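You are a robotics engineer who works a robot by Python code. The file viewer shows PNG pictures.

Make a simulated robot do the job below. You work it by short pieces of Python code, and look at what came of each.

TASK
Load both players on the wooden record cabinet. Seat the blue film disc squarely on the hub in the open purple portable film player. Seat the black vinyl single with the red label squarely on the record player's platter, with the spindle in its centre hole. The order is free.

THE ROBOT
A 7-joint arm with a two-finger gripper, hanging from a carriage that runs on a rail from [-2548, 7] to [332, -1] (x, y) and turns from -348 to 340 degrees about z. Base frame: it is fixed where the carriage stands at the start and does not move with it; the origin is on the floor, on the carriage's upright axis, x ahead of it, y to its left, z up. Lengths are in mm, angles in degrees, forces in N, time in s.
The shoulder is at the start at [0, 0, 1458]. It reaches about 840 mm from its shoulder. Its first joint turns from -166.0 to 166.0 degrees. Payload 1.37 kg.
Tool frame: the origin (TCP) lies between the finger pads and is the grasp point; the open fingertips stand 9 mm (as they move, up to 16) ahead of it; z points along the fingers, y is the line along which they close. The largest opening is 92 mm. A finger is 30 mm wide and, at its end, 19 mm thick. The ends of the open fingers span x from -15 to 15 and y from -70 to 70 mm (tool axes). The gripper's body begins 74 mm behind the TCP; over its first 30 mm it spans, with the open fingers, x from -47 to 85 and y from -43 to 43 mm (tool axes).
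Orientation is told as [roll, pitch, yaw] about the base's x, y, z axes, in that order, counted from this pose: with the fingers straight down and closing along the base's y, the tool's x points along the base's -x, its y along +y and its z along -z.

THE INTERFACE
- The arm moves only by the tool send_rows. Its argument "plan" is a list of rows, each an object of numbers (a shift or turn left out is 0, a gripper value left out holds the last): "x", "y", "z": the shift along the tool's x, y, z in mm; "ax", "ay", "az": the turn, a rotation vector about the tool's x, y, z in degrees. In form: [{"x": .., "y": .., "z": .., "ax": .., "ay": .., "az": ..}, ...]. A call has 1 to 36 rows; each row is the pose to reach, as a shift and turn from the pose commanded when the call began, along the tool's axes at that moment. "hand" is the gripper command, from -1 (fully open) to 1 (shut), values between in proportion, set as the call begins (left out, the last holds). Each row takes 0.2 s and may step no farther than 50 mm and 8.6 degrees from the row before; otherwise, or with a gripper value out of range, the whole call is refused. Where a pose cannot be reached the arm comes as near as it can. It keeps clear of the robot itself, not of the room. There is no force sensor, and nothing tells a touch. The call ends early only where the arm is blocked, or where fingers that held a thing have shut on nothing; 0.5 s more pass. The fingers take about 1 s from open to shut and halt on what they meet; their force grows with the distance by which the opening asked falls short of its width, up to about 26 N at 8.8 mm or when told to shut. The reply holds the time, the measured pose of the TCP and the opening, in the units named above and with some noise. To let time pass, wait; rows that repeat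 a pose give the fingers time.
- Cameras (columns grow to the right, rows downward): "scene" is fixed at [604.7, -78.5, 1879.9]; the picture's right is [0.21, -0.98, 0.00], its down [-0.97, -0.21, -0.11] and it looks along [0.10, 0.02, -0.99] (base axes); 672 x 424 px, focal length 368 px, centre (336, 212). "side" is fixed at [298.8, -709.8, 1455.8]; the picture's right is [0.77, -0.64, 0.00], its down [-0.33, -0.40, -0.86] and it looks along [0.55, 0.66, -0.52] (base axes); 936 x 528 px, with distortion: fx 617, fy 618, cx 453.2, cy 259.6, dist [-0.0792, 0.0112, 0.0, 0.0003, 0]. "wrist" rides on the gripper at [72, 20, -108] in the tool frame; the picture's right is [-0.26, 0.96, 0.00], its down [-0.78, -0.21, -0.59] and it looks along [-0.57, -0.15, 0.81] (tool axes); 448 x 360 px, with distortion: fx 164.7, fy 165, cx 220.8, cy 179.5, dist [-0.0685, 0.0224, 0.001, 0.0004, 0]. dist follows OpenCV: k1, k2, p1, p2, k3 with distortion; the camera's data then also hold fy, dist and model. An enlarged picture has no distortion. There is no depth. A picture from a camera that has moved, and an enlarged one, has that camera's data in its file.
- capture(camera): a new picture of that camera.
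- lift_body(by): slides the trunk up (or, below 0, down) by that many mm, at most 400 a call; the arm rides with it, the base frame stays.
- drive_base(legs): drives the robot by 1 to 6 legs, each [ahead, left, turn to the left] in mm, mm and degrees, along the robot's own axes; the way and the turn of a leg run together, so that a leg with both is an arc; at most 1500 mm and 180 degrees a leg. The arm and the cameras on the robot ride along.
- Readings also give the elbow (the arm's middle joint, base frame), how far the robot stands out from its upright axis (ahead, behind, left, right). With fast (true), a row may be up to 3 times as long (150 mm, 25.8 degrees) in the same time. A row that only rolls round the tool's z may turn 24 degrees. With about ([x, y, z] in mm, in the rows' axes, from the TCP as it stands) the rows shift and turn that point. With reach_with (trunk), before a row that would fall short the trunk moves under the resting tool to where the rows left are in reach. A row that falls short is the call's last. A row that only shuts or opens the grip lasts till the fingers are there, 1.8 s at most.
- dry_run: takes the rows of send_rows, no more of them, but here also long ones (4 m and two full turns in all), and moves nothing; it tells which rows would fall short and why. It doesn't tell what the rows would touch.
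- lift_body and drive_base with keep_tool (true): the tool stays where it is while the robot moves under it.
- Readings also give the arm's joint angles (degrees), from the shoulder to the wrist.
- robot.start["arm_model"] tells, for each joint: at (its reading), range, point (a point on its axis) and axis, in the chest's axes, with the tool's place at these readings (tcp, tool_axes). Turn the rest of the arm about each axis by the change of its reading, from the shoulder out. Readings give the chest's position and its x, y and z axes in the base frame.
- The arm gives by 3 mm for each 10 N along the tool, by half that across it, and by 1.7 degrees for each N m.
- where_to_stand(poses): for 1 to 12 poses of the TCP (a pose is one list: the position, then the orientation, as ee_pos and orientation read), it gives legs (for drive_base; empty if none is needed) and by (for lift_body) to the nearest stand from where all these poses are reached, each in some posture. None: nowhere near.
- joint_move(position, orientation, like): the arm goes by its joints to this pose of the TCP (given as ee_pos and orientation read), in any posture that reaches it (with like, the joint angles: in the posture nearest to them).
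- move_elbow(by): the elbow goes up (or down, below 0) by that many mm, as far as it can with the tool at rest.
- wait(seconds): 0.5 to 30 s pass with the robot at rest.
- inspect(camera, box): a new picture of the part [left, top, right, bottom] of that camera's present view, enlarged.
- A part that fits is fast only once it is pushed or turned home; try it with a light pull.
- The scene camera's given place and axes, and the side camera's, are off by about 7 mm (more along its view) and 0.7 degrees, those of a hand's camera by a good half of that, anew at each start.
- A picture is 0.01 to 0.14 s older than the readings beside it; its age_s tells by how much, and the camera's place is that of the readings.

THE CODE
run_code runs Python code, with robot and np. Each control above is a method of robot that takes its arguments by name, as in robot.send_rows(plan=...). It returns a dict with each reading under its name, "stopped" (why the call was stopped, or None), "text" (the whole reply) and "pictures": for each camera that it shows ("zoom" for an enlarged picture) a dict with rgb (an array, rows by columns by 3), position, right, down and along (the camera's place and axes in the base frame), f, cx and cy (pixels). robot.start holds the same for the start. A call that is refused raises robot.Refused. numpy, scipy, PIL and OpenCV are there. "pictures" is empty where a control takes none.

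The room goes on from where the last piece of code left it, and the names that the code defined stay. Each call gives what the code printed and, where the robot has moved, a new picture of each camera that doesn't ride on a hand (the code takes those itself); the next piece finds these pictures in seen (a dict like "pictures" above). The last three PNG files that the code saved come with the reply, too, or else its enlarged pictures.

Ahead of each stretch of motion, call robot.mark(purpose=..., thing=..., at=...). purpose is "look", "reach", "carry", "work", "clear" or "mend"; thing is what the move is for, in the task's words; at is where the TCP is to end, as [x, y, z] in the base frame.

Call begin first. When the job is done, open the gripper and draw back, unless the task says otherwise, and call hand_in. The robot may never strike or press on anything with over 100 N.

Request:
begin()

```text
The code runs in /workdir/runs/start0.
t: 0.0
ee_pos: [360.5, 65.0, 1152.0]
orientation: [0.1, 0.1, 0.0]
width: 91.4
joint angles: [-19.9, -28.1, 92.0, 51.2, 0.0, -115.2, 19.9]
elbow: [76.4, 27.2, 1282.7]
trunk travel left (down, up): [-497.0, 163.0]
robot x, y, heading: [-1.6, -0.0, 0.0]
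stands out: [407.0, 147.0, 168.0, 116.0]
chest position: [0.5, -0.6, 1457.0]
chest axes: [[1.0, 0.0, 0.0], [0.0, 1.0, 0.0], [0.0, 0.0, 1.0]]
at 0 s; pictures: scene, side
```

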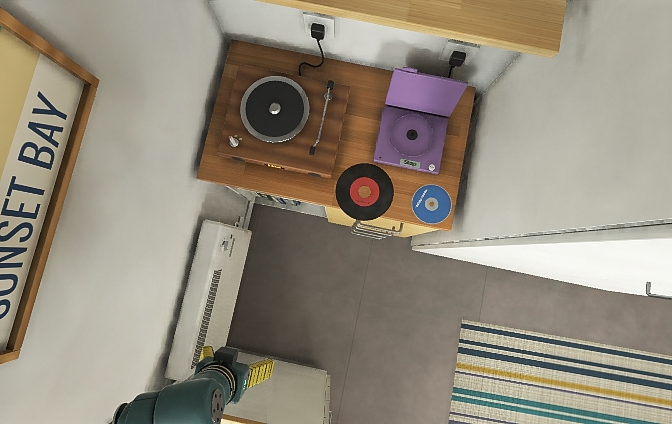

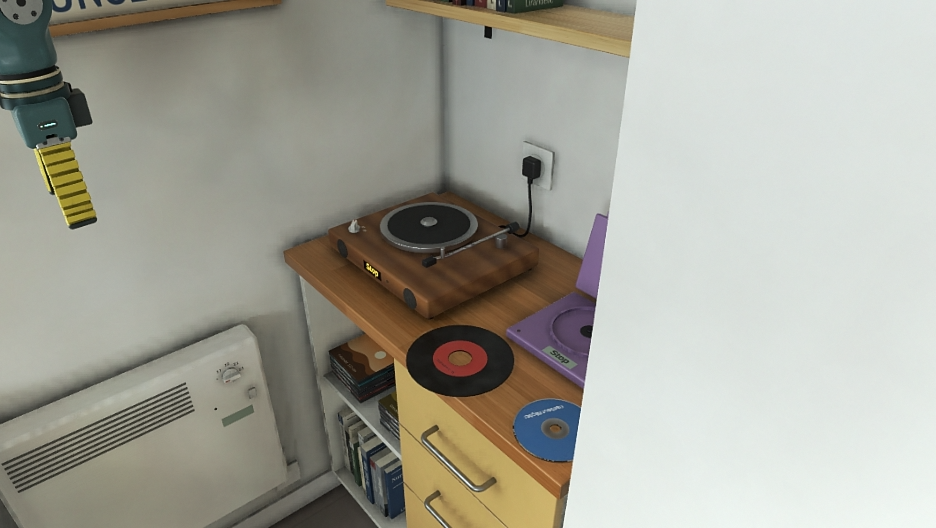

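```python
import json
s=robot.start
for k,v in s.items():
    if k!='pictures': print(k,v)
for c,p in s['pictures'].items():
    print(c,{k:v for k,v in p.items() if k!='rgb'})
from PIL import Image
z1=robot.inspect(camera='scene',box=[320,140,480,250])
z2=robot.inspect(camera='scene',box=[205,50,365,190])
z3=robot.inspect(camera='scene',box=[350,55,490,185])
for i,z in enumerate([z1,z2,z3]):
    p=z['pictures']['zoom'];print({k:v for k,v in p.items() if k!='rgb'},p['rgb'].shape)
    Image.fromarray(p['rgb']).save(f'z{i}.png')
```

```text
stopped None
text t: 0.0
ee_pos: [360.5, 65.0, 1152.0]
orientation: [0.1, 0.1, 0.0]
width: 91.4
joint angles: [-19.9, -28.1, 92.0, 51.2, 0.0, -115.2, 19.9]
elbow: [76.4, 27.2, 1282.7]
trunk travel left (down, up): [-497.0, 163.0]
robot x, y, heading: [-1.6, -0.0, 0.0]
stands out: [407.0, 147.0, 168.0, 116.0]
chest position: [0.5, -0.6, 1457.0]
chest axes: [[1.0, 0.0, 0.0], [0.0, 1.0, 0.0], [0.0, 0.0, 1.0]]
t 0.0
ee_pos [360.5, 65.0, 1152.0]
orientation [0.1, 0.1, 0.0]
width 91.4
joint angles [-19.9, -28.1, 92.0, 51.2, 0.0, -115.2, 19.9]
elbow [76.4, 27.2, 1282.7]
trunk travel left (down, up) [-497.0, 163.0]
robot x, y, heading [-1.6, -0.0, 0.0]
stands out [407.0, 147.0, 168.0, 116.0]
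chest position [0.5, -0.6, 1457.0]
chest axes [[1.0, 0.0, 0.0], [0.0, 1.0, 0.0], [0.0, 0.0, 1.0]]
arm_model {'at': [-19.88, -28.06, 91.98, 51.25, -0.01, -115.16, 19.89], 'range': [[-164.0, 164.0], [-66.0, 124.0], [-26.0, 95.0], [2.0, 147.0], [-164.0, 164.0], [-115.0, 115.0], [-172.0, 172.0]], 'point': [[0.0, 0.0, 98.3], [0.0, 0.0, 0.0], [-69.0, -24.9, -137.5], [77.2, 27.9, -174.6], [170.5, 61.7, -166.7], [359.6, 65.9, -82.5], [359.6, 65.8, -152.5]], 'axis': [[0.0, 0.0, -1.0], [0.3401, -0.9404, 0.0], [0.3401, -0.9404, 0.0], [0.3401, -0.9404, 0.0], [0.8512, 0.3078, 0.4252], [0.3401, -0.9404, 0.0001], [0.0, -0.0001, -1.0]], 'slides': [False, False, False, False, False, False, False], 'tcp': [359.6, 65.8, -305.5], 'tool_axes': [[-1.0, 0.0002, 0.0], [0.0002, 1.0, -0.0001], [0.0, -0.0001, -1.0]]}
scene {'position': array([ 604.7,  -78.5, 1879.9]), 'right': array([ 0.2148, -0.9766,  0.    ]), 'down': array([-0.9711, -0.2136, -0.1063]), 'along': array([ 0.1038,  0.0228, -0.9943]), 'f': 367.7, 'cx': 336.0, 'cy': 212.0, 'age_s': 0.08}
wrist {'position': array([ 287.4,   85.9, 1260.9]), 'right': array([2.627e-01, 9.648e-01, 1.000e-04]), 'down': array([ 0.7787, -0.2121,  0.5904]), 'along': array([ 0.5697, -0.155 , -0.8071]), 'f': 164.7, 'cx': 220.8, 'cy': 179.5, 'fy': 165.0, 'dist': array([-0.0685,  0.0224,  0.001 ,  0.0004,  0.    ]), 'model': 'radial', 'age_s': 0.024}
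side {'position': array([ 298.8, -709.8, 1455.8]), 'right': array([ 0.7694, -0.6388,  0.    ]), 'down': array([-0.3312, -0.3989, -0.8551]), 'along': array([ 0.5462,  0.6579, -0.5185]), 'f': 617.0, 'cx': 453.2, 'cy': 259.6, 'fy': 618.0, 'dist': array([-0.0792,  0.0112,  0.    ,  0.0003,  0.    ]), 'model': 'radial', 'age_s': 0.084}
{'position': array([ 604.7,  -78.5, 1879.9]), 'right': array([ 0.2148, -0.9766,  0.    ]), 'down': array([-0.9711, -0.2136, -0.1063]), 'along': array([ 0.1038,  0.0228, -0.9943]), 'f': 1417.2, 'cx': 89.3, 'cy': 277.5, 'age_s': 0.08} (424, 672, 3)
{'position': array([ 604.7,  -78.5, 1879.9]), 'right': array([ 0.2148, -0.9766,  0.    ]), 'down': array([-0.9711, -0.2136, -0.1063]), 'along': array([ 0.1038,  0.0228, -0.9943]), 'f': 1113.5, 'cx': 490.5, 'cy': 490.6, 'age_s': 0.08} (424, 672, 3)
{'position': array([ 604.7,  -78.5, 1879.9]), 'right': array([ 0.2148, -0.9766,  0.    ]), 'down': array([-0.9711, -0.2136, -0.1063]), 'along': array([ 0.1038,  0.0228, -0.9943]), 'f': 1199.2, 'cx': 62.0, 'cy': 512.1, 'age_s': 0.08} (424, 672, 3)
at 0 s; pictures: z0.png, z1.png, z2.png
```

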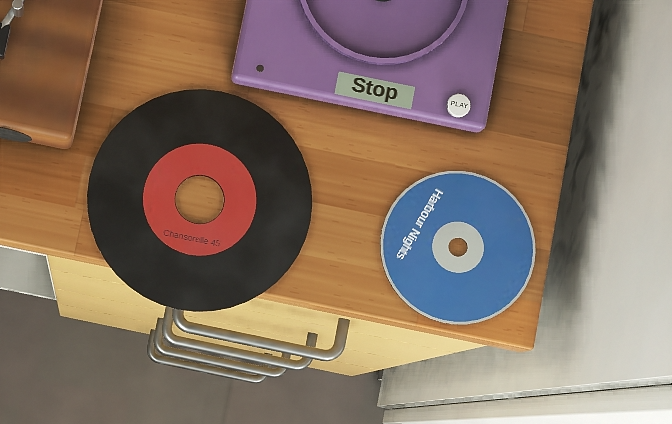

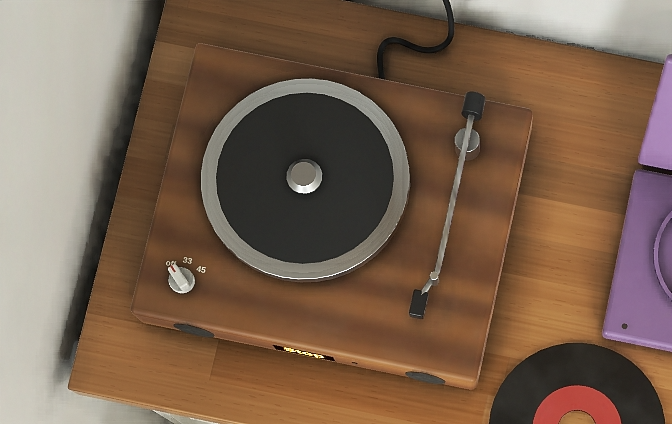

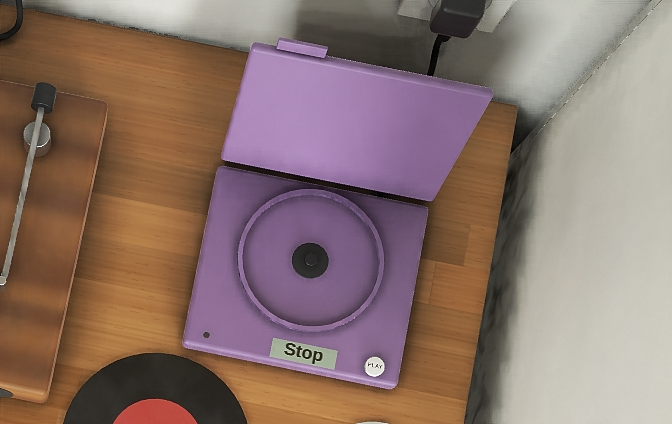

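```python
S0,S1,S2=[z['pictures']['zoom'] for z in (z1,z2,z3)]
D=[]
for i,b in enumerate([[390,310,600,480],[320,180,550,325],[490,270,610,400]]):
    p=robot.inspect(camera='side',box=b)['pictures']['zoom'];D.append(p);print({k:v for k,v in p.items() if k!='rgb'},p['rgb'].shape)
    Image.fromarray(p['rgb']).save(f'd{i}.png')
```

```text
{'position': array([ 298.8, -709.8, 1455.8]), 'right': array([ 0.7694, -0.6388,  0.    ]), 'down': array([-0.3312, -0.3989, -0.8551]), 'along': array([ 0.5462,  0.6579, -0.5185]), 'f': 1876.2, 'cx': 338.6, 'cy': -153.2, 'age_s': 0.084} (526, 936, 3)
{'position': array([ 298.8, -709.8, 1455.8]), 'right': array([ 0.7694, -0.6388,  0.    ]), 'down': array([-0.3312, -0.3989, -0.8551]), 'along': array([ 0.5462,  0.6579, -0.5185]), 'f': 2229.5, 'cx': 534.3, 'cy': 288.6, 'age_s': 0.084} (526, 936, 3)
{'position': array([ 298.8, -709.8, 1455.8]), 'right': array([ 0.7694, -0.6388,  0.    ]), 'down': array([-0.3312, -0.3989, -0.8551]), 'along': array([ 0.5462,  0.6579, -0.5185]), 'f': 2475.4, 'cx': 76.8, 'cy': -41.7, 'age_s': 0.084} (526, 936, 3)
at 0 s; pictures: d0.png, d1.png, d2.png
```

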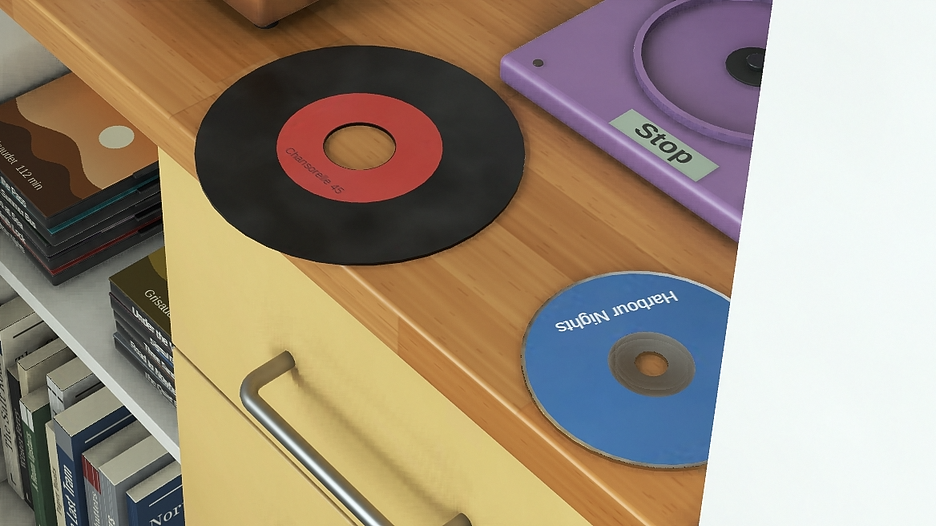

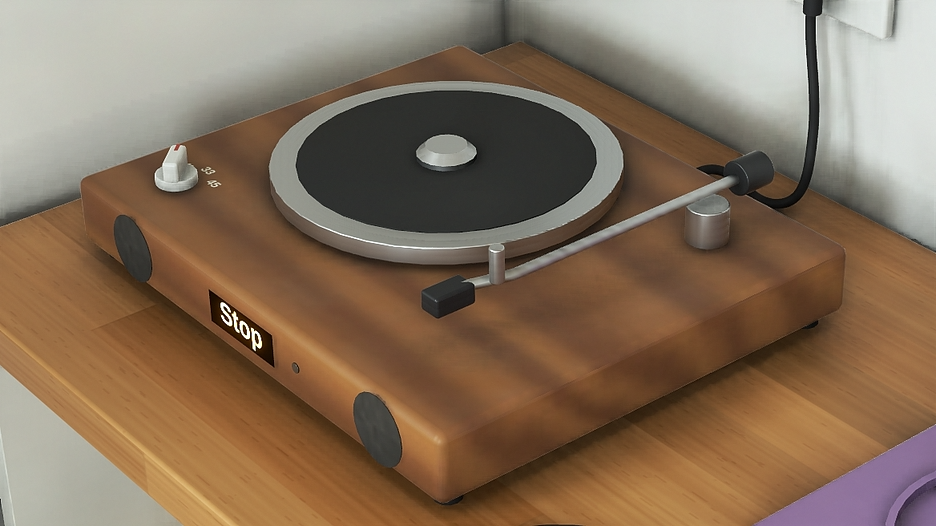

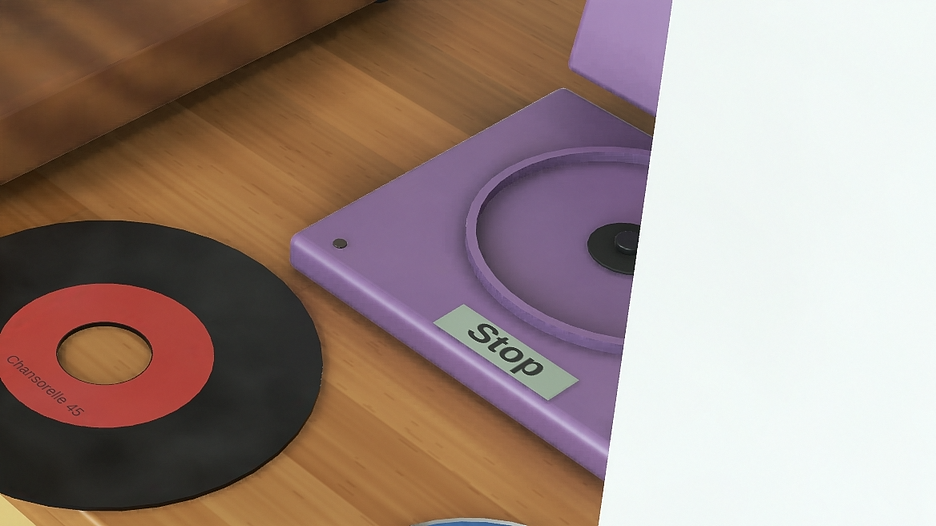

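```python
import cv2
def ray(p,uv):
    u,v=uv
    if 'dist' in p:
        K=np.array([[p['f'],0,p['cx']],[0,p.get('fy',p['f']),p['cy']],[0,0,1]])
        x,y=cv2.undistortPointsIter(np.array([[[u,v]]],float),K,np.array(p['dist']),None,None,(3,100,1e-9))[0,0]
    else: x,y=(u-p['cx'])/p['f'],(v-p['cy'])/p['f']
    d=x*np.array(p['right'])+y*np.array(p['down'])+np.array(p['along'])
    return np.array(p['position'],float),d/np.linalg.norm(d)
def proj(p,X):
    X=np.atleast_2d(X)-np.array(p['position'])
    c=np.stack([X@p['right'],X@p['down'],X@p['along']],1)
    K=np.array([[p['f'],0,p['cx']],[0,p.get('fy',p['f']),p['cy']],[0,0,1]],float)
    return cv2.projectPoints(c.astype(float),np.zeros(3),np.zeros(3),K,np.array(p.get('dist',np.zeros(5)),float))[0][:,0]
def tri(*obs):
    A=np.zeros((3,3));b=np.zeros(3);R=[]
    for p,uv in obs:
        o,d=ray(p,uv);M=np.eye(3)-np.outer(d,d);A+=M;b+=M@o;R.append((o,M))
    X=np.linalg.solve(A,b)
    return X.round(1),[round(float(np.linalg.norm(M@(X-o))),1) for o,M in R]
def onz(p,uv,z):
    o,d=ray(p,uv);return o+d*(z-o[2])/d[2]
print('single',tri((S0,(199.5,199.5)),(D[0],(359.5,147))))
print('dvd',tri((S0,(458,246.7)),(D[0],(652,364))))
print('led',tri((S0,(260,68.5)),(D[0],(538.5,63))))
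print('hub',tri((S2,(311,259)),(D[2],(627,238))))
print('spindle top',tri((S1,(304,174.5)),(D[1],(446,144))))
print('knob',tri((S1,(173,269)),(D[1],(177,147))))
print('cab corner',tri((S1,(69,388)),(s['pictures']['side'],(284,251))))
print('player corner',tri((S1,(476,375)),(D[1],(440,437))))
print('stop TL',tri((S0,(339,72)),(D[2],(464,305))))
print('stop BR',tri((S0,(411.5,110)),(D[2],(552,400))))
print('handle L',tri((S0,(176,325)),(D[0],(247,392))))
Image.fromarray(s['pictures']['wrist']['rgb']).resize((896,720)).save('w.png')
```

```text
single (array([ 796.1, -124.8,  803.6]), [2.2, 2.2])
dvd (array([ 802.9, -326.2,  801.5]), [2.0, 2.0])
led (array([ 902.8, -148.9,  820.7]), [3.2, 3.2])
hub (array([ 990.6, -226.9,  826.4]), [3.4, 3.4])
spindle top (array([965.2, 176.3, 877.9]), [4.0, 4.0])
knob (array([851.4, 275. , 874.7]), [3.4, 3.4])
cab corner (array([730.1, 369.6, 805.9]), [3.6, 3.6])
player corner (array([815.7, -18. , 851.1]), [0.2, 0.2])
stop TL (array([ 913.2, -208.5,  820. ]), [3.2, 3.2])
stop BR (array([ 896.5, -268.7,  819.9]), [3.7, 3.7])
handle L (array([ 709. , -133.2,  686.4]), [3.8, 3.8])
at 0 s; pictures: w.png
```

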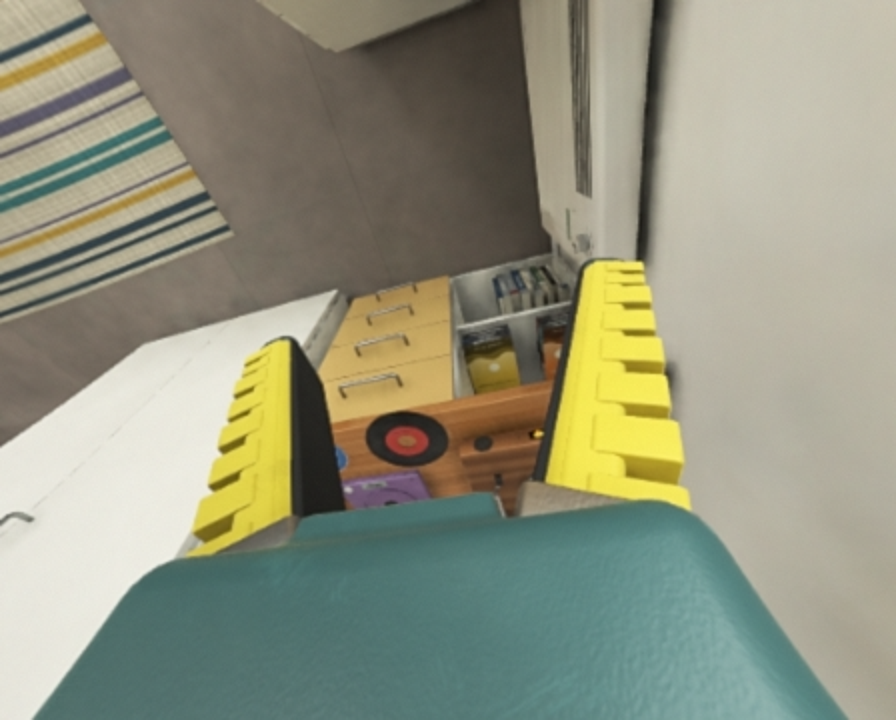

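```python
from PIL import ImageDraw
def ortho(p,z,x0,x1,y0,y1,sc=2,grid=50):
    xs=np.arange(x1,x0,-1/sc);ys=np.arange(y1,y0,-1/sc)
    X,Y=np.meshgrid(xs,ys,indexing='ij')
    P=np.stack([X.ravel(),Y.ravel(),np.full(X.size,z)],1)
    uv=proj(p,P).astype(np.float32).reshape(X.shape+(2,))
    im=Image.fromarray(cv2.remap(p['rgb'],uv[...,0],uv[...,1],cv2.INTER_CUBIC))
    d=ImageDraw.Draw(im,'RGBA')
    if grid:
        for x in range(int(np.ceil(x0/grid))*grid,int(x1),grid):
            d.line([(0,(x1-x)*sc),(im.width,(x1-x)*sc)],fill=(0,255,255,90));d.text((2,(x1-x)*sc),str(x),fill=(255,255,0))
        for y in range(int(np.ceil(y0/grid))*grid,int(y1),grid):
            d.line([((y1-y)*sc,0),((y1-y)*sc,im.height)],fill=(0,255,255,90));d.text(((y1-y)*sc,2),str(y),fill=(255,255,0))
    return im
sc0=s['pictures']['scene'];sd0=s['pictures']['side']
ortho(sc0,802,300,1300,-700,600,sc=0.9,grid=100).save('o0.png')
ortho(S0,802,660,960,-420,20,sc=2.5).save('o1.png')
def circ(P):
    P=np.array(P)[:,:2];A=np.c_[2*P,np.ones(len(P))];c=np.linalg.lstsq(A,(P**2).sum(1),rcond=None)[0]
    r=np.sqrt(c[2]+c[0]**2+c[1]**2);return c[:2].round(1),round(r,1),round(float(np.std(np.linalg.norm(P-c[:2],axis=1))),2)
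for z in (795,802,810):
    print(z,circ([onz(S0,u,z) for u in [(87,200),(312,200),(200,89),(200,311)]]),circ([onz(S0,u,z) for u in [(381,247),(535.5,247),(458,171),(458,324)]]))
print([onz(S0,u,801).round(1) for u in [(0,244),(95,262),(260,294),(400,322),(533,349),(570,150),(598,0)]])
print([onz(sc0,u,801).round(1) for u in [(197,178),(231,40),(476,87),(451,230)]])
print('wardrobe floor',[onz(sc0,u,0).round(1) for u in [(412,249),(500,271),(600,291)]])
```

```text
795 (array([ 796. , -123.8]), np.float64(87.0), 0.08) (array([ 802.2, -326.6]), np.float64(59.6), 0.04)
802 (array([ 794.7, -123.6]), np.float64(86.5), 0.08) (array([ 800.9, -325. ]), np.float64(59.2), 0.04)
810 (array([ 793.3, -123.2]), np.float64(85.8), 0.08) (array([ 799.5, -323.2]), np.float64(58.7), 0.04)
[array([727.9,  18.7, 801. ]), array([729.9, -55.5, 801. ]), array([ 733., -184.,  801.]), array([ 734.9, -292.6,  801. ]), array([ 736.4, -395.5,  801. ]), array([ 894. , -395.4,  801. ]), array([1015.9, -395.4,  801. ])]
[array([727.9, 372.7, 801. ]), array([1172.1,  380.2,  801. ]), array([1185.4, -389.8,  801. ]), array([ 737.9, -394.9,  801. ])]
wardrobe floor [array([ 699.1, -453.6,    0. ]), array([ 686.1, -909.5,    0. ]), array([  696. , -1417.1,     0. ])]
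at 0 s; pictures: o0.png, o1.png
```

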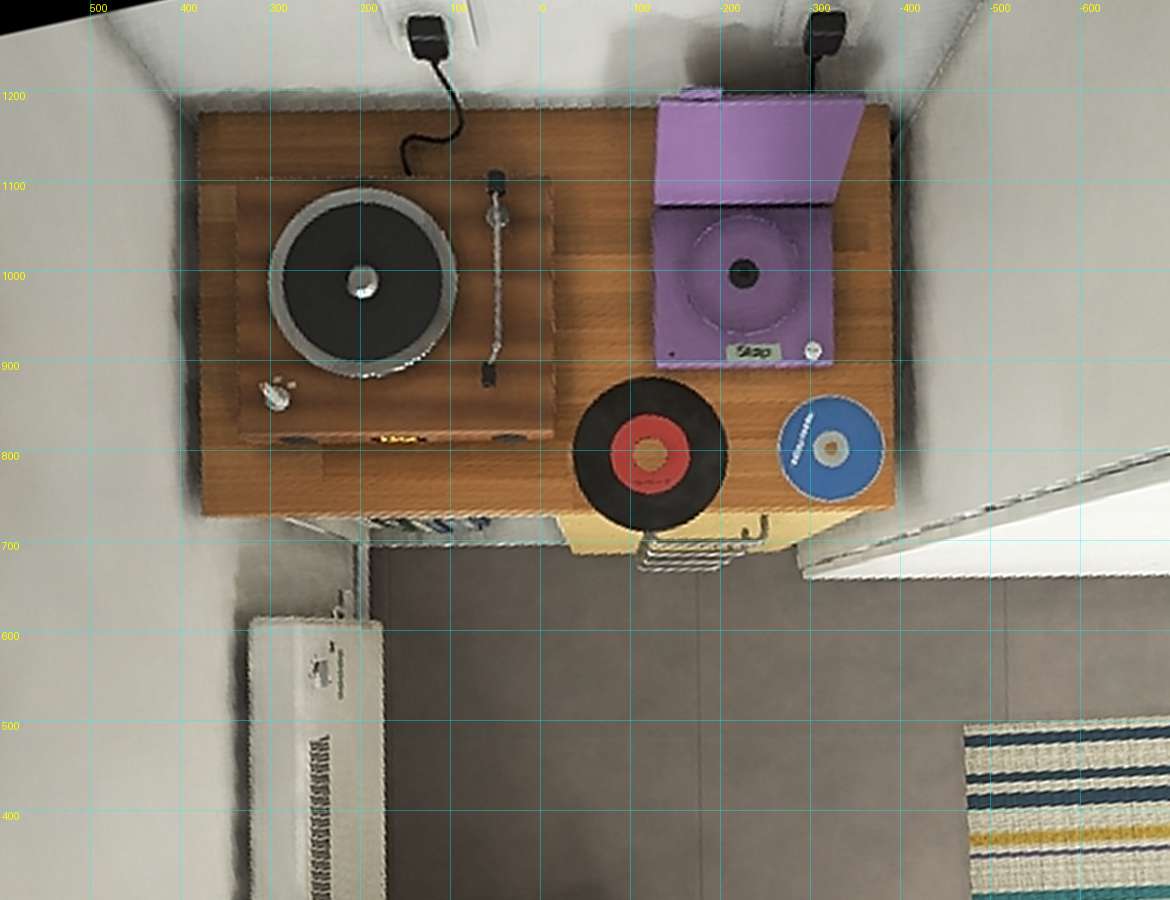

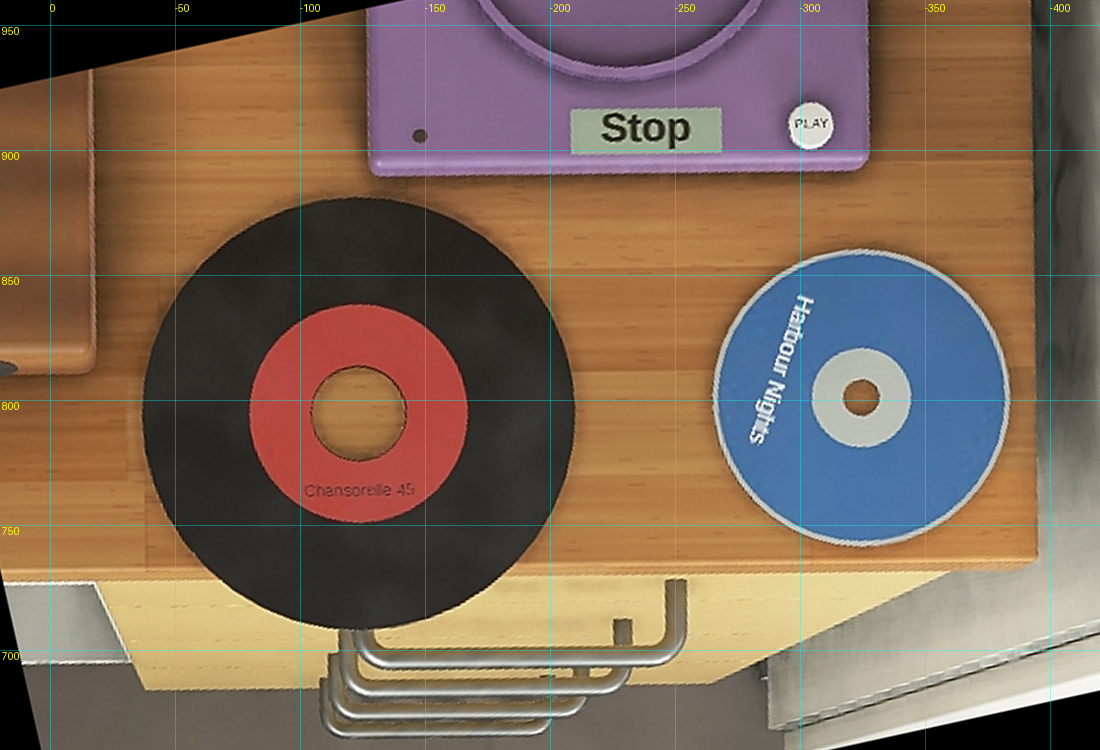

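```python
def zoom(cam,b,name=None):
    p=robot.inspect(camera=cam,box=[int(v) for v in b])['pictures']['zoom']
    if name: Image.fromarray(p['rgb']).save(name)
    return p
G0=zoom('side',[0,80,160,240],'g0.png')
G1=zoom('scene',[170,330,300,424],'g1.png')
G2=zoom('wrist',[80,100,370,300],'g2.png')
```

```text
at 0 s; pictures: g0.png, g1.png, g2.png
```

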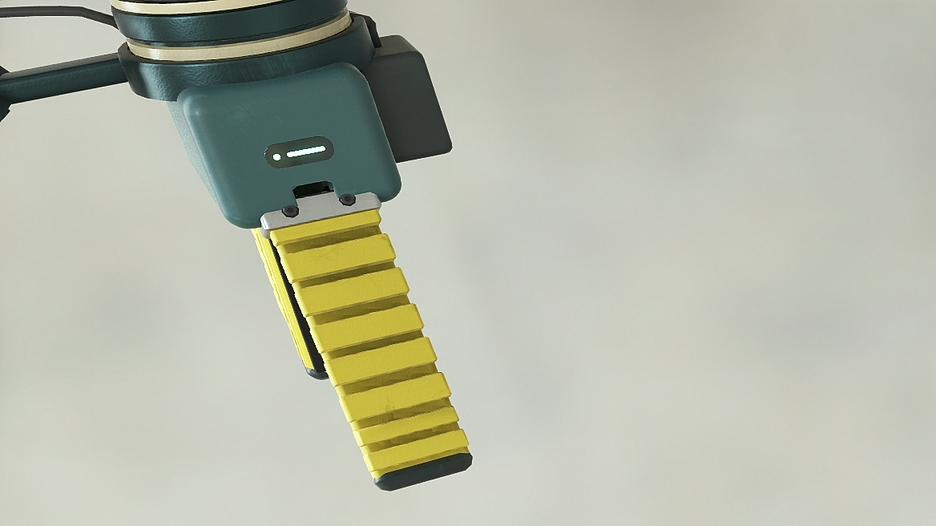

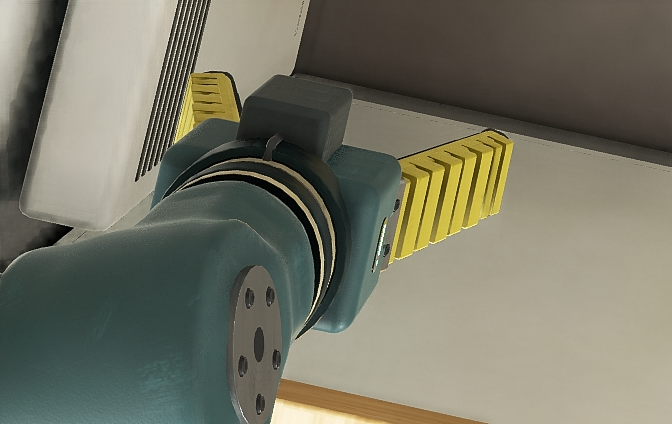

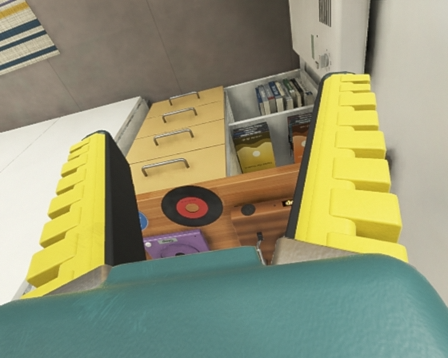

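```python
H0=zoom('side',[375,195,485,257],'h0.png')
H1=zoom('side',[530,298,630,358],'h1.png')
H2=zoom('scene',[380,108,445,162],'h2.png')
```

```text
at 0 s; pictures: h0.png, h1.png, h2.png
```

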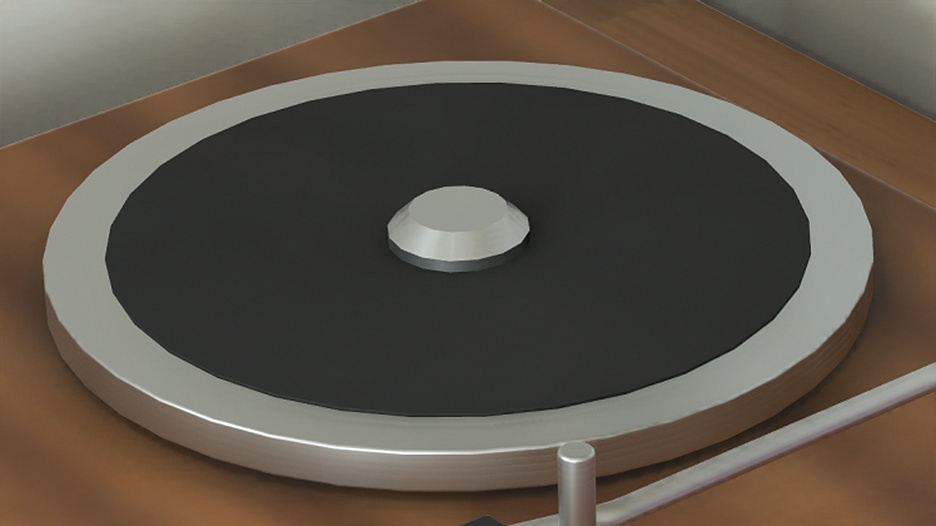

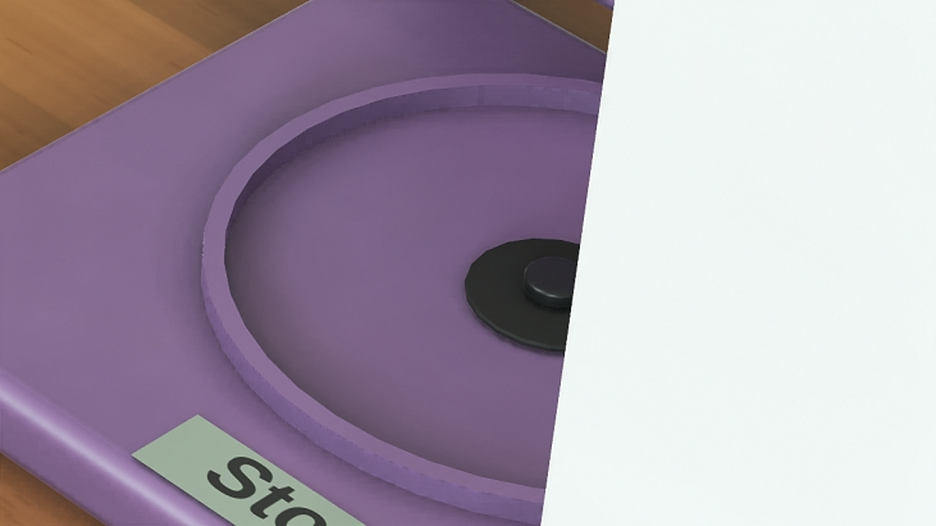

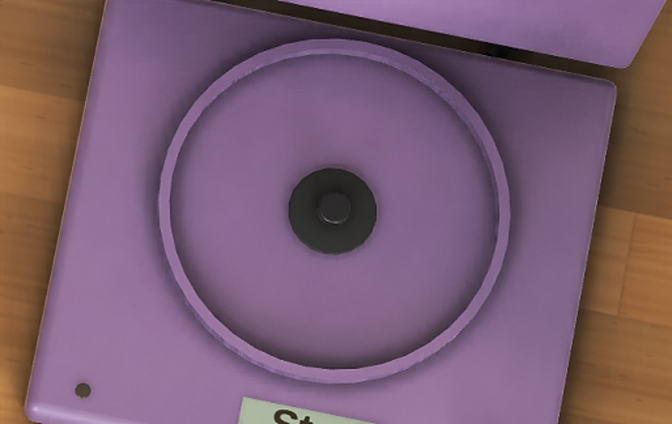

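```python
wr0=s['pictures']['wrist']
print(H0['f'],H1['f'],H2['f'])
print('well in',circ([onz(H2,u,826) for u in [(170,205),(497,210),(335,53),(333,369)]]),'out',circ([onz(H2,u,826) for u in [(160,205),(510,210),(335,39),(333,380)]]))
print('table',circ([onz(H2,u,822) for u in [(289,211),(377,211),(333,168),(333,254)]]),'hub',circ([onz(H2,u,826) for u in [(317,208),(352,208),(334,190),(334,225)]]))
print('mat',circ([onz(H0,u,868) for u in [(106,258),(811,250),(460,82),(460,415)]]),'platter',circ([onz(H0,u,867) for u in [(43,262),(873,252),(460,61),(460,454)]]))
print('sp top',circ([onz(H0,u,877) for u in [(409,209),(507,208),(458,186),(458,232)]]),'sp base',circ([onz(H0,u,868) for u in [(388,240),(529,238),(458,272)]]))
# shelf front edge : plane from scene, rays from side
def plane(p,a,b):
    o,d1=ray(p,a);_,d2=ray(p,b);n=np.cross(d1,d2);return o,n/np.linalg.norm(n)
def hit(p,uv,pl):
    o,d=ray(p,uv);return (o+d*((pl[0]-o)@pl[1])/(d@pl[1])).round(0)
pl=plane(sc0,(300,9),(557,56))
print('shelf lower front',hit(sd0,(390,4),pl),hit(sd0,(628,56),pl))
print('box corner',tri((sc0,(328,371)),(wr0,(167,26))))
print('wardrobe foot',tri((sc0,(412,249)),(wr0,(168,145))))
o,d=ray(sd0,(600,280));print('wardrobe edge ray',[ (o+d*(x-o[0])/d[0]).round() for x in (680,700,720)])
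print('heater',tri((sc0,(205,220)),(sd0,(244,323))))
print('lid top L',tri((S2,(223,160)),(D[2],(570,66))))
W1=zoom('wrist',[150,170,270,260],'w1.png')
W2=zoom('scene',[380,170,672,330],'w2.png')
```

```text
5226.5 5348.7 2886.9
well in (array([ 986.7, -224.5]), np.float64(61.2), 0.17) out (array([ 987.5, -225. ]), np.float64(65.8), 0.1)
table (array([ 987.8, -225. ]), np.float64(16.6), 0.05) hub (array([ 987.8, -224.7]), np.float64(6.7), 0.1)
mat (array([971.3, 177.7]), np.float64(84.9), 0.34) platter (array([970.8, 177.1]), np.float64(99.9), 0.43)
sp top (array([970.2, 176.4]), np.float64(11.8), 0.08) sp base (array([971.2, 177.8]), np.float64(16.9), 0.0)
shelf lower front [1002.  326. 1270.] [1018. -212. 1265.]
box corner (array([  32.5, -164.3,   21.6]), [0.9, 0.9])
wardrobe foot (array([ 690.9, -438.8,   94.8]), [5.3, 5.3])
wardrobe edge ray [array([ 680., -449., 1166.]), array([ 700., -435., 1151.]), array([ 720., -422., 1135.])]
heater (array([614.6, 361.9, 678. ]), [2.7, 2.7])
lid top L (array([1064. , -131.1,  830.7]), [4.8, 4.8])
at 0 s; pictures: w1.png, w2.png
```

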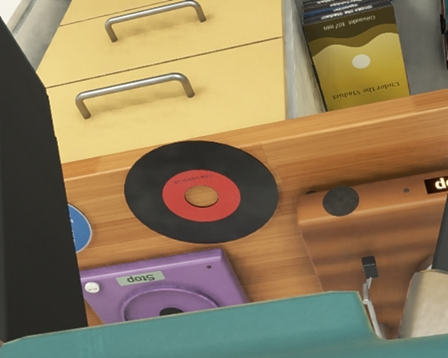

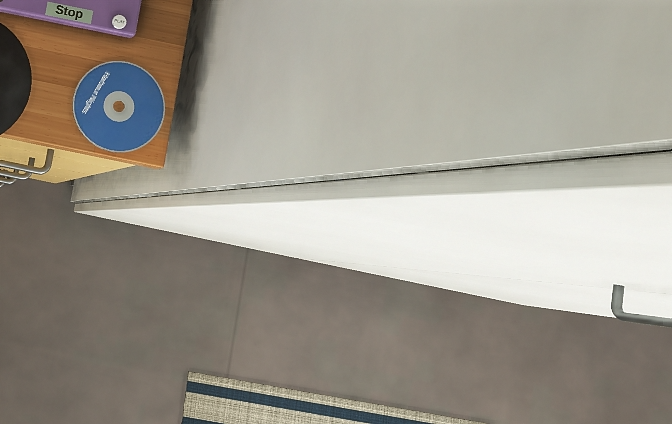

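```python
from scipy.spatial.transform import Rotation as Rot, Slerp
from scipy.optimize import least_squares
am=s['arm_model'];R0=np.diag([-1.,1,-1])
def ori2R(o): return Rot.from_euler('xyz',o,degrees=True).as_matrix()@R0
def R2ori(R): return Rot.from_matrix(R@R0).as_euler('xyz',degrees=True)
def fk(q,chest,allp=False):
    R=np.eye(3);t=np.zeros(3);pts=[]
    for i in range(7):
        a=np.array(am['axis'][i]);p=np.array(am['point'][i]);pts.append(R@p+t+chest)
        Ri=Rot.from_rotvec(a/np.linalg.norm(a)*np.radians(q[i]-am['at'][i])).as_matrix()
        t=R@(p-Ri@p)+t;R=R@Ri
    P=R@np.array(am['tcp'])+t+chest;RR=R@np.array(am['tool_axes']).T
    return (P,RR,np.array(pts)) if allp else (P,RR)
rng=np.array(am['range'])
def ik(P,R,chest,q0,w=0.02):
    q0=np.clip(q0,rng[:,0]+.01,rng[:,1]-.01)
    def f(q):
        p,r=fk(q,chest);return np.r_[p-P,300*Rot.from_matrix(r@R.T).as_rotvec(),w*(q-q0)]
    r=least_squares(f,q0,bounds=(rng[:,0],rng[:,1]));return r.x,np.linalg.norm(r.fun[:6])
def Rh(pitch,yaw=0,roll=0):
    # fingers ahead, closing vertically (tool +y up), pitched down
    B=np.array([[0,0,1.],[1,0,0],[0,1,0]])
    return Rot.from_euler('xyz',[roll,pitch,yaw],degrees=True).as_matrix()@B
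poses=[('A',(650,-124,803),Rh(0)),('B',(711,-124,803),Rh(0)),('B2',(700,0,930),Rh(4)),('C',(880,178,890),Rh(10)),('C2',(850,178,895),Rh(18)),('CD',(720,-50,930),Rh(18)),('D',(770,-325,812),Rh(40)),('E0',(670,-325,801),Rh(0)),('E',(715,-325,801),Rh(0)),('F',(930,-227,850),Rh(15)),('G',(980,-227,840),Rh(50))]
for chest in [(330,0,1150),(300,0,1100),(330,0,1060)]:
    q=np.array([30,-30,60,50,50,50,0.]);print(chest)
    for n,P,R in poses:
        q,e=ik(np.array(P),R,np.array(chest,float),q)
        print(n,q.round(),round(e,1),fk(q,np.array(chest,float),True)[2][3].round())
print(robot.where_to_stand(poses=[list(P)+R2ori(R).tolist() for n,P,R in poses])['text'])
print(R2ori(Rh(0)),R2ori(Rh(10)))
```

```text
(330, 0, 1150)
A [ 41. -66.  66.  61. -61.  49. 139.] 0.1 [249.  71. 931.]
B [ 27. -55.  63.  58. -51.  36. 135.] 0.0 [265.  34. 912.]
B2 [ -9. -66.  52. 103. -68.  -9. 158.] 0.0 [186. -22. 927.]
C [-32. -12.  46.  59. -66. -35. 158.] 0.0 [402.  45. 889.]
C2 [-36. -20.  56.  63. -52. -45. 144.] 0.0 [386.  41. 900.]
CD [ -3. -60.  57. 115.  -5. -41.  95.] 0.0 [225.  -6. 914.]
D [ 43.  -2.  45.  71.  33. -75.  49.] 0.0 [420. -86. 903.]
E0 [ 70. -14.  32.  79.  87. -70.   7.] 0.0 [346. -42. 861.]
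E [ 63. -10.  31.  75.  87. -63.   7.] 0.0 [359. -56. 864.]
F [ 25.   4.  41.  60.  41. -38.  49.] 0.0 [461. -60. 908.]
G [ 18.  40.  28.  33.  13. -63.  70.] 0.0 [ 574.  -80. 1004.]
(300, 0, 1100)
A [ 42. -64.  57. 101.  84. -43.   8.] 0.0 [211.  82. 872.]
B [ 30. -56.  63.  90.  79. -31.  13.] 0.0 [235.  38. 862.]
B2 [-17. -45.  37. 122. -33. -32. 120.] 0.1 [207. -28. 831.]
C [-32.   6.  25.  77. -51. -42. 139.] 0.0 [407.  66. 829.]
C2 [-35.   2.  32.  82. -41. -55. 129.] 0.0 [398.  68. 833.]
CD [ -3. -30.  38. 127.  -3. -63.  92.] 0.0 [276.  -1. 816.]
D [ 41.  12.  27.  84.  30. -82.  57.] 0.0 [ 421. -104.  850.]
E0 [ 64.  -6.  17.  97.  81. -66.  20.] 0.0 [322. -45. 799.]
E [ 58.  -1.  17.  92.  79. -59.  21.] 0.0 [338. -60. 803.]
F [ 22.  19.  20.  74.  32. -44.  60.] 0.0 [463. -67. 854.]
G [ 17.  57.   9.  40.  12. -67.  72.] 0.0 [574. -84. 980.]
(330, 0, 1060)
A [ 48. -66.  52. 116.  80. -49.  15.] 0.0 [232. 109. 837.]
B [ 32. -61.  59. 104.  70. -35.  23.] 0.0 [242.  56. 827.]
B2 [-20. -50.  39. 131. -33. -40. 118.] 0.1 [224. -39. 799.]
C [-35.   2.  30.  85. -47. -50. 132.] 0.0 [426.  66. 790.]
C2 [-37.  -1.  36.  89. -40. -63. 124.] 0.0 [421.  70. 796.]
CD [ -3. -31.  41. 135.  -3. -73.  92.] 0.0 [311.  -1. 780.]
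D [ 43.  10.  31.  91.  32. -91.  59.] 0.0 [ 444. -108.  812.]
E0 [ 69.  -9.  21. 104.  80. -71.  27.] 0.0 [345. -39. 761.]
E [ 61.  -6.  21. 100.  77. -64.  28.] 0.0 [358. -52. 763.]
F [ 24.  14.  24.  84.  30. -52.  64.] 0.0 [478. -65. 808.]
G [ 18.  48.  17.  52.  12. -79.  74.] 0.0 [588. -84. 920.]
legs: [[328.6, -0.9, 0.0]]
by: -400.0
[ 90.   0. -90.] [ 80.   0. -90.]
at 0 s; pictures: scene, side
```

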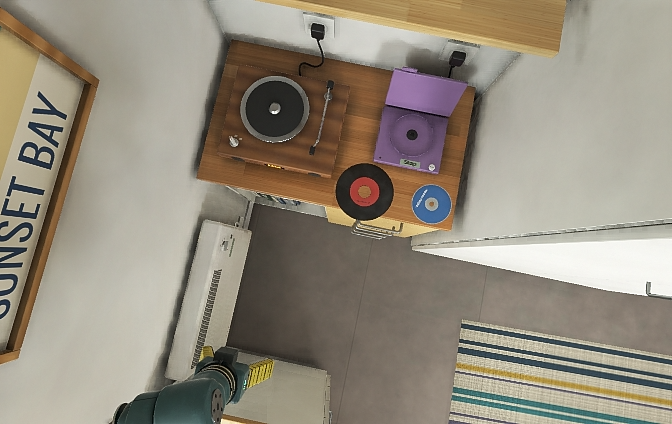

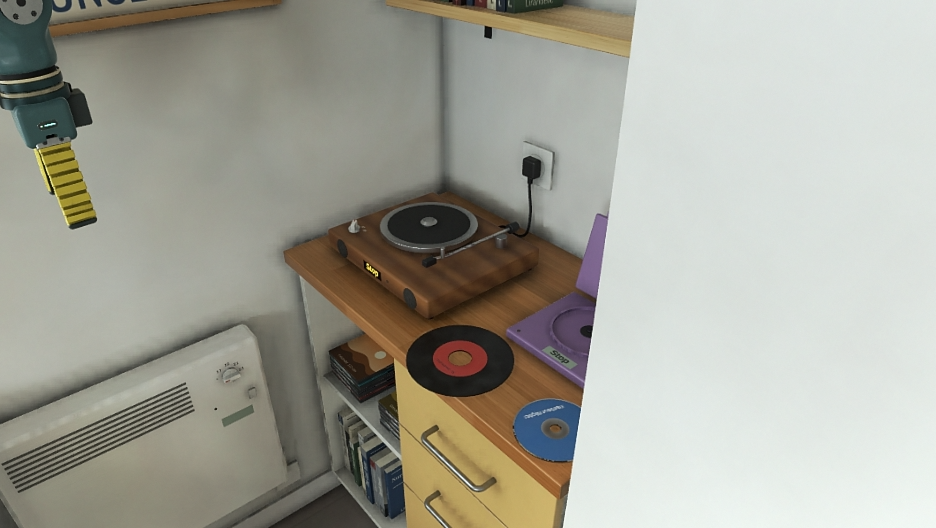

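```python
from scipy import ndimage as ndi
SIZE={'scene':(672,424),'side':(936,528),'wrist':(448,360)}
def look(cam,C,r,full=None,minz=6):
    p=full or robot.capture(camera=cam)['pictures'][cam]
    a=np.linspace(0,2*np.pi,24);P=np.array(C)+r*np.c_[np.cos(a),np.sin(a),0*a]
    if ((P-p['position'])@p['along']).min()<5: return None
    uv=proj(p,P);W,H=SIZE[cam]
    c=(uv.min(0)+uv.max(0))/2;h=np.maximum((uv.max(0)-uv.min(0))/2,[W/minz/2,H/minz/2])
    if not(0<c[0]<W and 0<c[1]<H): return None
    b=[max(0,c[0]-h[0]),max(0,c[1]-h[1]),min(W,c[0]+h[0]),min(H,c[1]+h[1])]
    return zoom(cam,b)
def samp(p,P):
    uv=proj(p,P.reshape(-1,3)).astype(np.float32).reshape(P.shape[:-1]+(2,))
    return cv2.remap(p['rgb'].astype(np.float32),uv[...,0],uv[...,1],cv2.INTER_LINEAR,borderMode=cv2.BORDER_REPLICATE)
def fitc(p,C,r,search=14,band=1.5,B=np.eye(3),ang=None):
    C=np.array(C,float);k=3 if r<30 else 1.5;n=int((r+search+4)*k)
    g=np.arange(-n,n+1)/k;X,Y=np.meshgrid(g,g,indexing='ij')
    im=ndi.gaussian_filter(samp(p,C+np.stack([X,Y,0*X],-1)@B.T),(1.2,1.2,0));gx,gy=np.gradient(im,axis=(0,1))
    a=np.linspace(0,2*np.pi,120,endpoint=False) if ang is None else np.radians(np.linspace(ang[0],ang[1],120))
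    ca,sa=np.cos(a),np.sin(a);m=int(search*k);acc=np.zeros((2*m+1,2*m+1))
    for c_,s_ in zip(ca,sa):
        i,j=int(round(n+r*k*c_)),int(round(n+r*k*s_))
        acc+=np.sqrt(np.linalg.norm(gx[i-m:i+m+1,j-m:j+m+1]*c_+gy[i-m:i+m+1,j-m:j+m+1]*s_,axis=-1))
    i,j=np.unravel_index(acc.argmax(),acc.shape);C=C+B@np.array([(i-m)/k,(j-m)/k,0])
    for it in range(2):
        rr=r+np.linspace(-band-1,band+1,81)
        pol=ndi.gaussian_filter(samp(p,C+np.stack([np.outer(ca,rr),np.outer(sa,rr),np.zeros((120,81))],-1)@B.T),(0,3,0))
        G=np.linalg.norm(np.gradient(pol,axis=1),axis=-1);G[:,np.abs(rr-r)>band]=0
        re=rr[G.argmax(1)];w=G.max(1);ok=w>0.3*np.median(w);Q=np.c_[re*ca,re*sa][ok]
        f=least_squares(lambda x:np.linalg.norm(Q-x[:2],axis=1)-x[2],[0,0,r],loss='cauchy',f_scale=0.2)
        C=C+B@np.r_[f.x[:2],0];r=f.x[2]
    return C,r,float(np.median(np.abs(f.fun)))
FE={'label':([795,-124,803],43.5),'dvd':([801,-325,802],19.7),'mat':([968,177,868],85),'tt':([988,-225,822],16.6),'play':([905,-300,823],9),'led':([902,-147,820],3)}
OBS=[];VIEWS={}
def camR(p): 
    M=np.c_[p['right'],p['down'],p['along']];u,_,v=np.linalg.svd(M);return u@v
def survey(cam,tag,names,search=12):
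    full=robot.capture(camera=cam)['pictures'][cam];ps=[full];tiles=[]
    for n in names:
        C,r=FE[n];p=look(cam,C,r+18,full)
        if p is None: continue
        ps.append(p);c,rr,e=fitc(p,C,r,search)
        d=camR(p).T@(c-p['position']);OBS.append(dict(cam=cam,tag=tag,n=n,d=d/np.linalg.norm(d),ar=rr/np.linalg.norm(d),p=p,e=e))
        print(tag,n,c.round(1),round(rr,2),round(e,2))
        im=ortho(p,c[2],c[0]-r-12,c[0]+r+12,c[1]-r-12,c[1]+r+12,sc=80/(r+12),grid=0);dd=ImageDraw.Draw(im);q=80*rr/(r+12);dd.ellipse([80-q,80-q,80+q,80+q],outline=(0,255,0));tiles.append(np.array(im)[:160,:160])
    VIEWS[tag]=dict(cam=cam,pos=np.mean([p['position'] for p in ps],0),R=Rot.from_matrix([camR(p) for p in ps]).mean().as_matrix(),full=full)
    print('pos sd',np.std([p['position'] for p in ps],0))
    return np.hstack(tiles+[np.zeros((160,160,3),np.uint8)]*(6-len(tiles)))
t=[survey('scene','scene',FE),survey('side','side',['label','dvd','mat','tt','led']),survey('wrist','w0',['label','play','led'])]
Image.fromarray(np.vstack(t)).save('t.png')
print(robot.capture(camera='wrist')['text'])
```

```text
scene label [ 794.5 -123.4  803. ] 43.55 0.06
scene dvd [ 801.1 -324.5  802. ] 19.79 0.06
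scene mat [962.8 179.5 868. ] 83.47 0.12
scene tt [ 987.8 -224.6  822. ] 16.71 0.07
scene play [ 903.9 -299.8  823. ] 9.04 0.13
scene led [ 900.5 -146.8  820. ] 2.9 0.06
pos sd [1.13686838e-13 0.00000000e+00 2.27373675e-13]
side label [ 799.4 -124.1  803. ] 44.2 0.13
side dvd [ 804.6 -326.8  802. ] 20.02 0.06
side mat [971.1 177.4 868. ] 85.02 0.46
side tt [ 994.7 -230.1  822. ] 17.78 0.09
side led [ 906.6 -149.   820. ] 3.18 0.13
pos sd [0.00000000e+00 1.13686838e-13 0.00000000e+00]
w0 label [ 798.5 -129.8  803. ] 44.92 0.14
w0 play [ 904.3 -310.5  823. ] 8.99 0.22
w0 led [ 907.6 -155.6  820. ] 3.16 0.13
pos sd [0. 0. 0.]
taken
at 0 s; pictures: t.png
```

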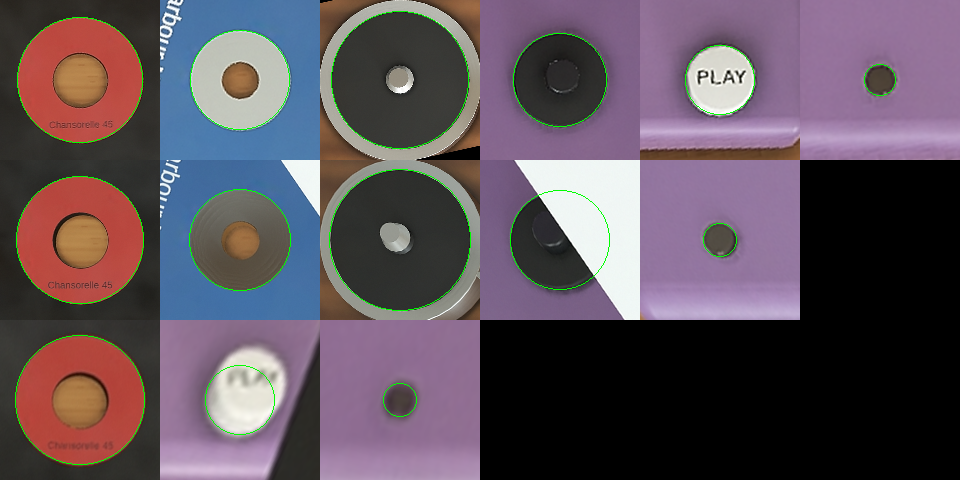

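```python
OBS=[o for o in OBS if not(o['n']=='play' or (o['tag']=='side' and o['n']=='tt'))]
robot.mark(purpose='reach',thing='black vinyl single',at=[711,-124,803])
r=robot.drive_base(legs=[[300,0,0]]);print(r['text']);LAST=r
t=[survey('wrist','w1',['label','dvd','mat','tt','led'])]
Image.fromarray(np.vstack(t)).save('t.png')
Image.fromarray(VIEWS['w1']['full']['rgb']).resize((896,720)).save('w.png')
```

```text
t: 2.1
ee_pos: [656.5, 65.7, 1152.2]
orientation: [0.1, 0.1, 0.0]
width: 91.4
joint angles: [-19.9, -28.0, 92.0, 51.2, 0.0, -115.2, 19.9]
elbow: [370.5, 25.6, 1283.5]
trunk travel left (down, up): [-497.0, 163.0]
robot x, y, heading: [297.5, 1.9, -0.2]
stands out: [407.0, 147.0, 168.0, 116.0]
chest position: [297.0, -0.8, 1457.2]
chest axes: [[1.0, 0.0, 0.0], [0.0, 1.0, 0.0], [0.0, 0.0, 1.0]]
w1 label [ 792.3 -130.1  803. ] 44.64 0.06
w1 dvd [ 795.9 -336.3  802. ] 20.23 0.07
w1 mat [968.8 177.4 868. ] 85.17 0.43
w1 tt [ 988.2 -236.5  822. ] 17.54 0.14
w1 led [ 900.5 -155.6  820. ] 3.03 0.07
pos sd [0. 0. 0.]
at 2 s; pictures: scene, side, t.png, w.png
```

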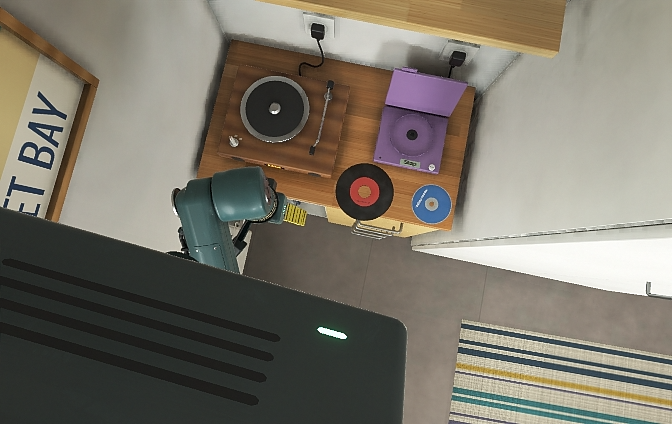

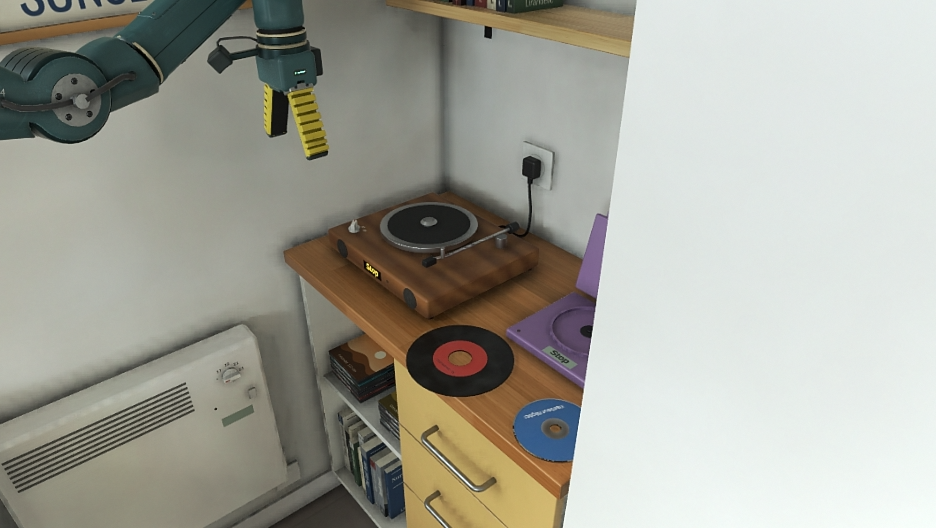

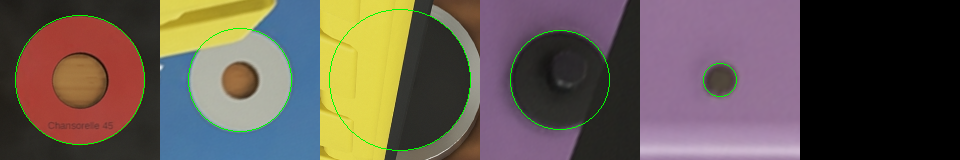

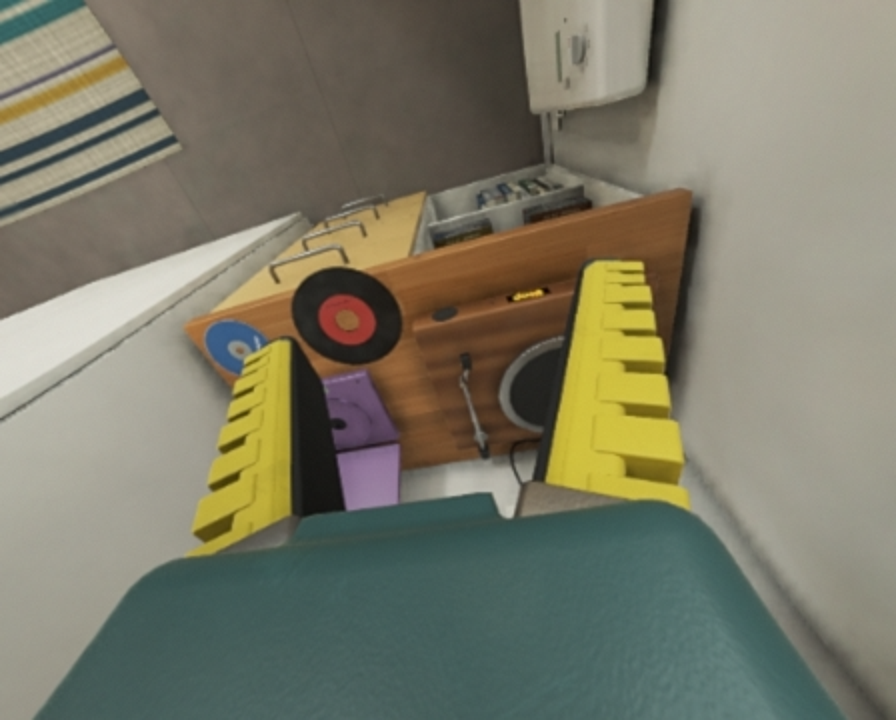

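```python
OBS=[o for o in OBS if not(o['tag']=='w1' and o['n'] in('mat','tt'))]
P1=np.array(r['ee_pos']);R1=ori2R(r['orientation'])
Gs=zoom('side',[195,55,355,170],'g0.png')
Gc=zoom('scene',[240,180,352,250],'g1.png')
Gw=zoom('wrist',[100,145,175,205]);Gw2=zoom('wrist',[270,110,345,170])
Image.fromarray(np.hstack([Gw['rgb'],Gw2['rgb']])).save('g2.png')
CW1=[zoom('wrist',[70,135,145,195]),zoom('wrist',[305,70,380,130]),zoom('wrist',[195,130,285,200]),zoom('wrist',[215,160,300,230])]
```

```text
at 2 s; pictures: g0.png, g1.png, g2.png
```

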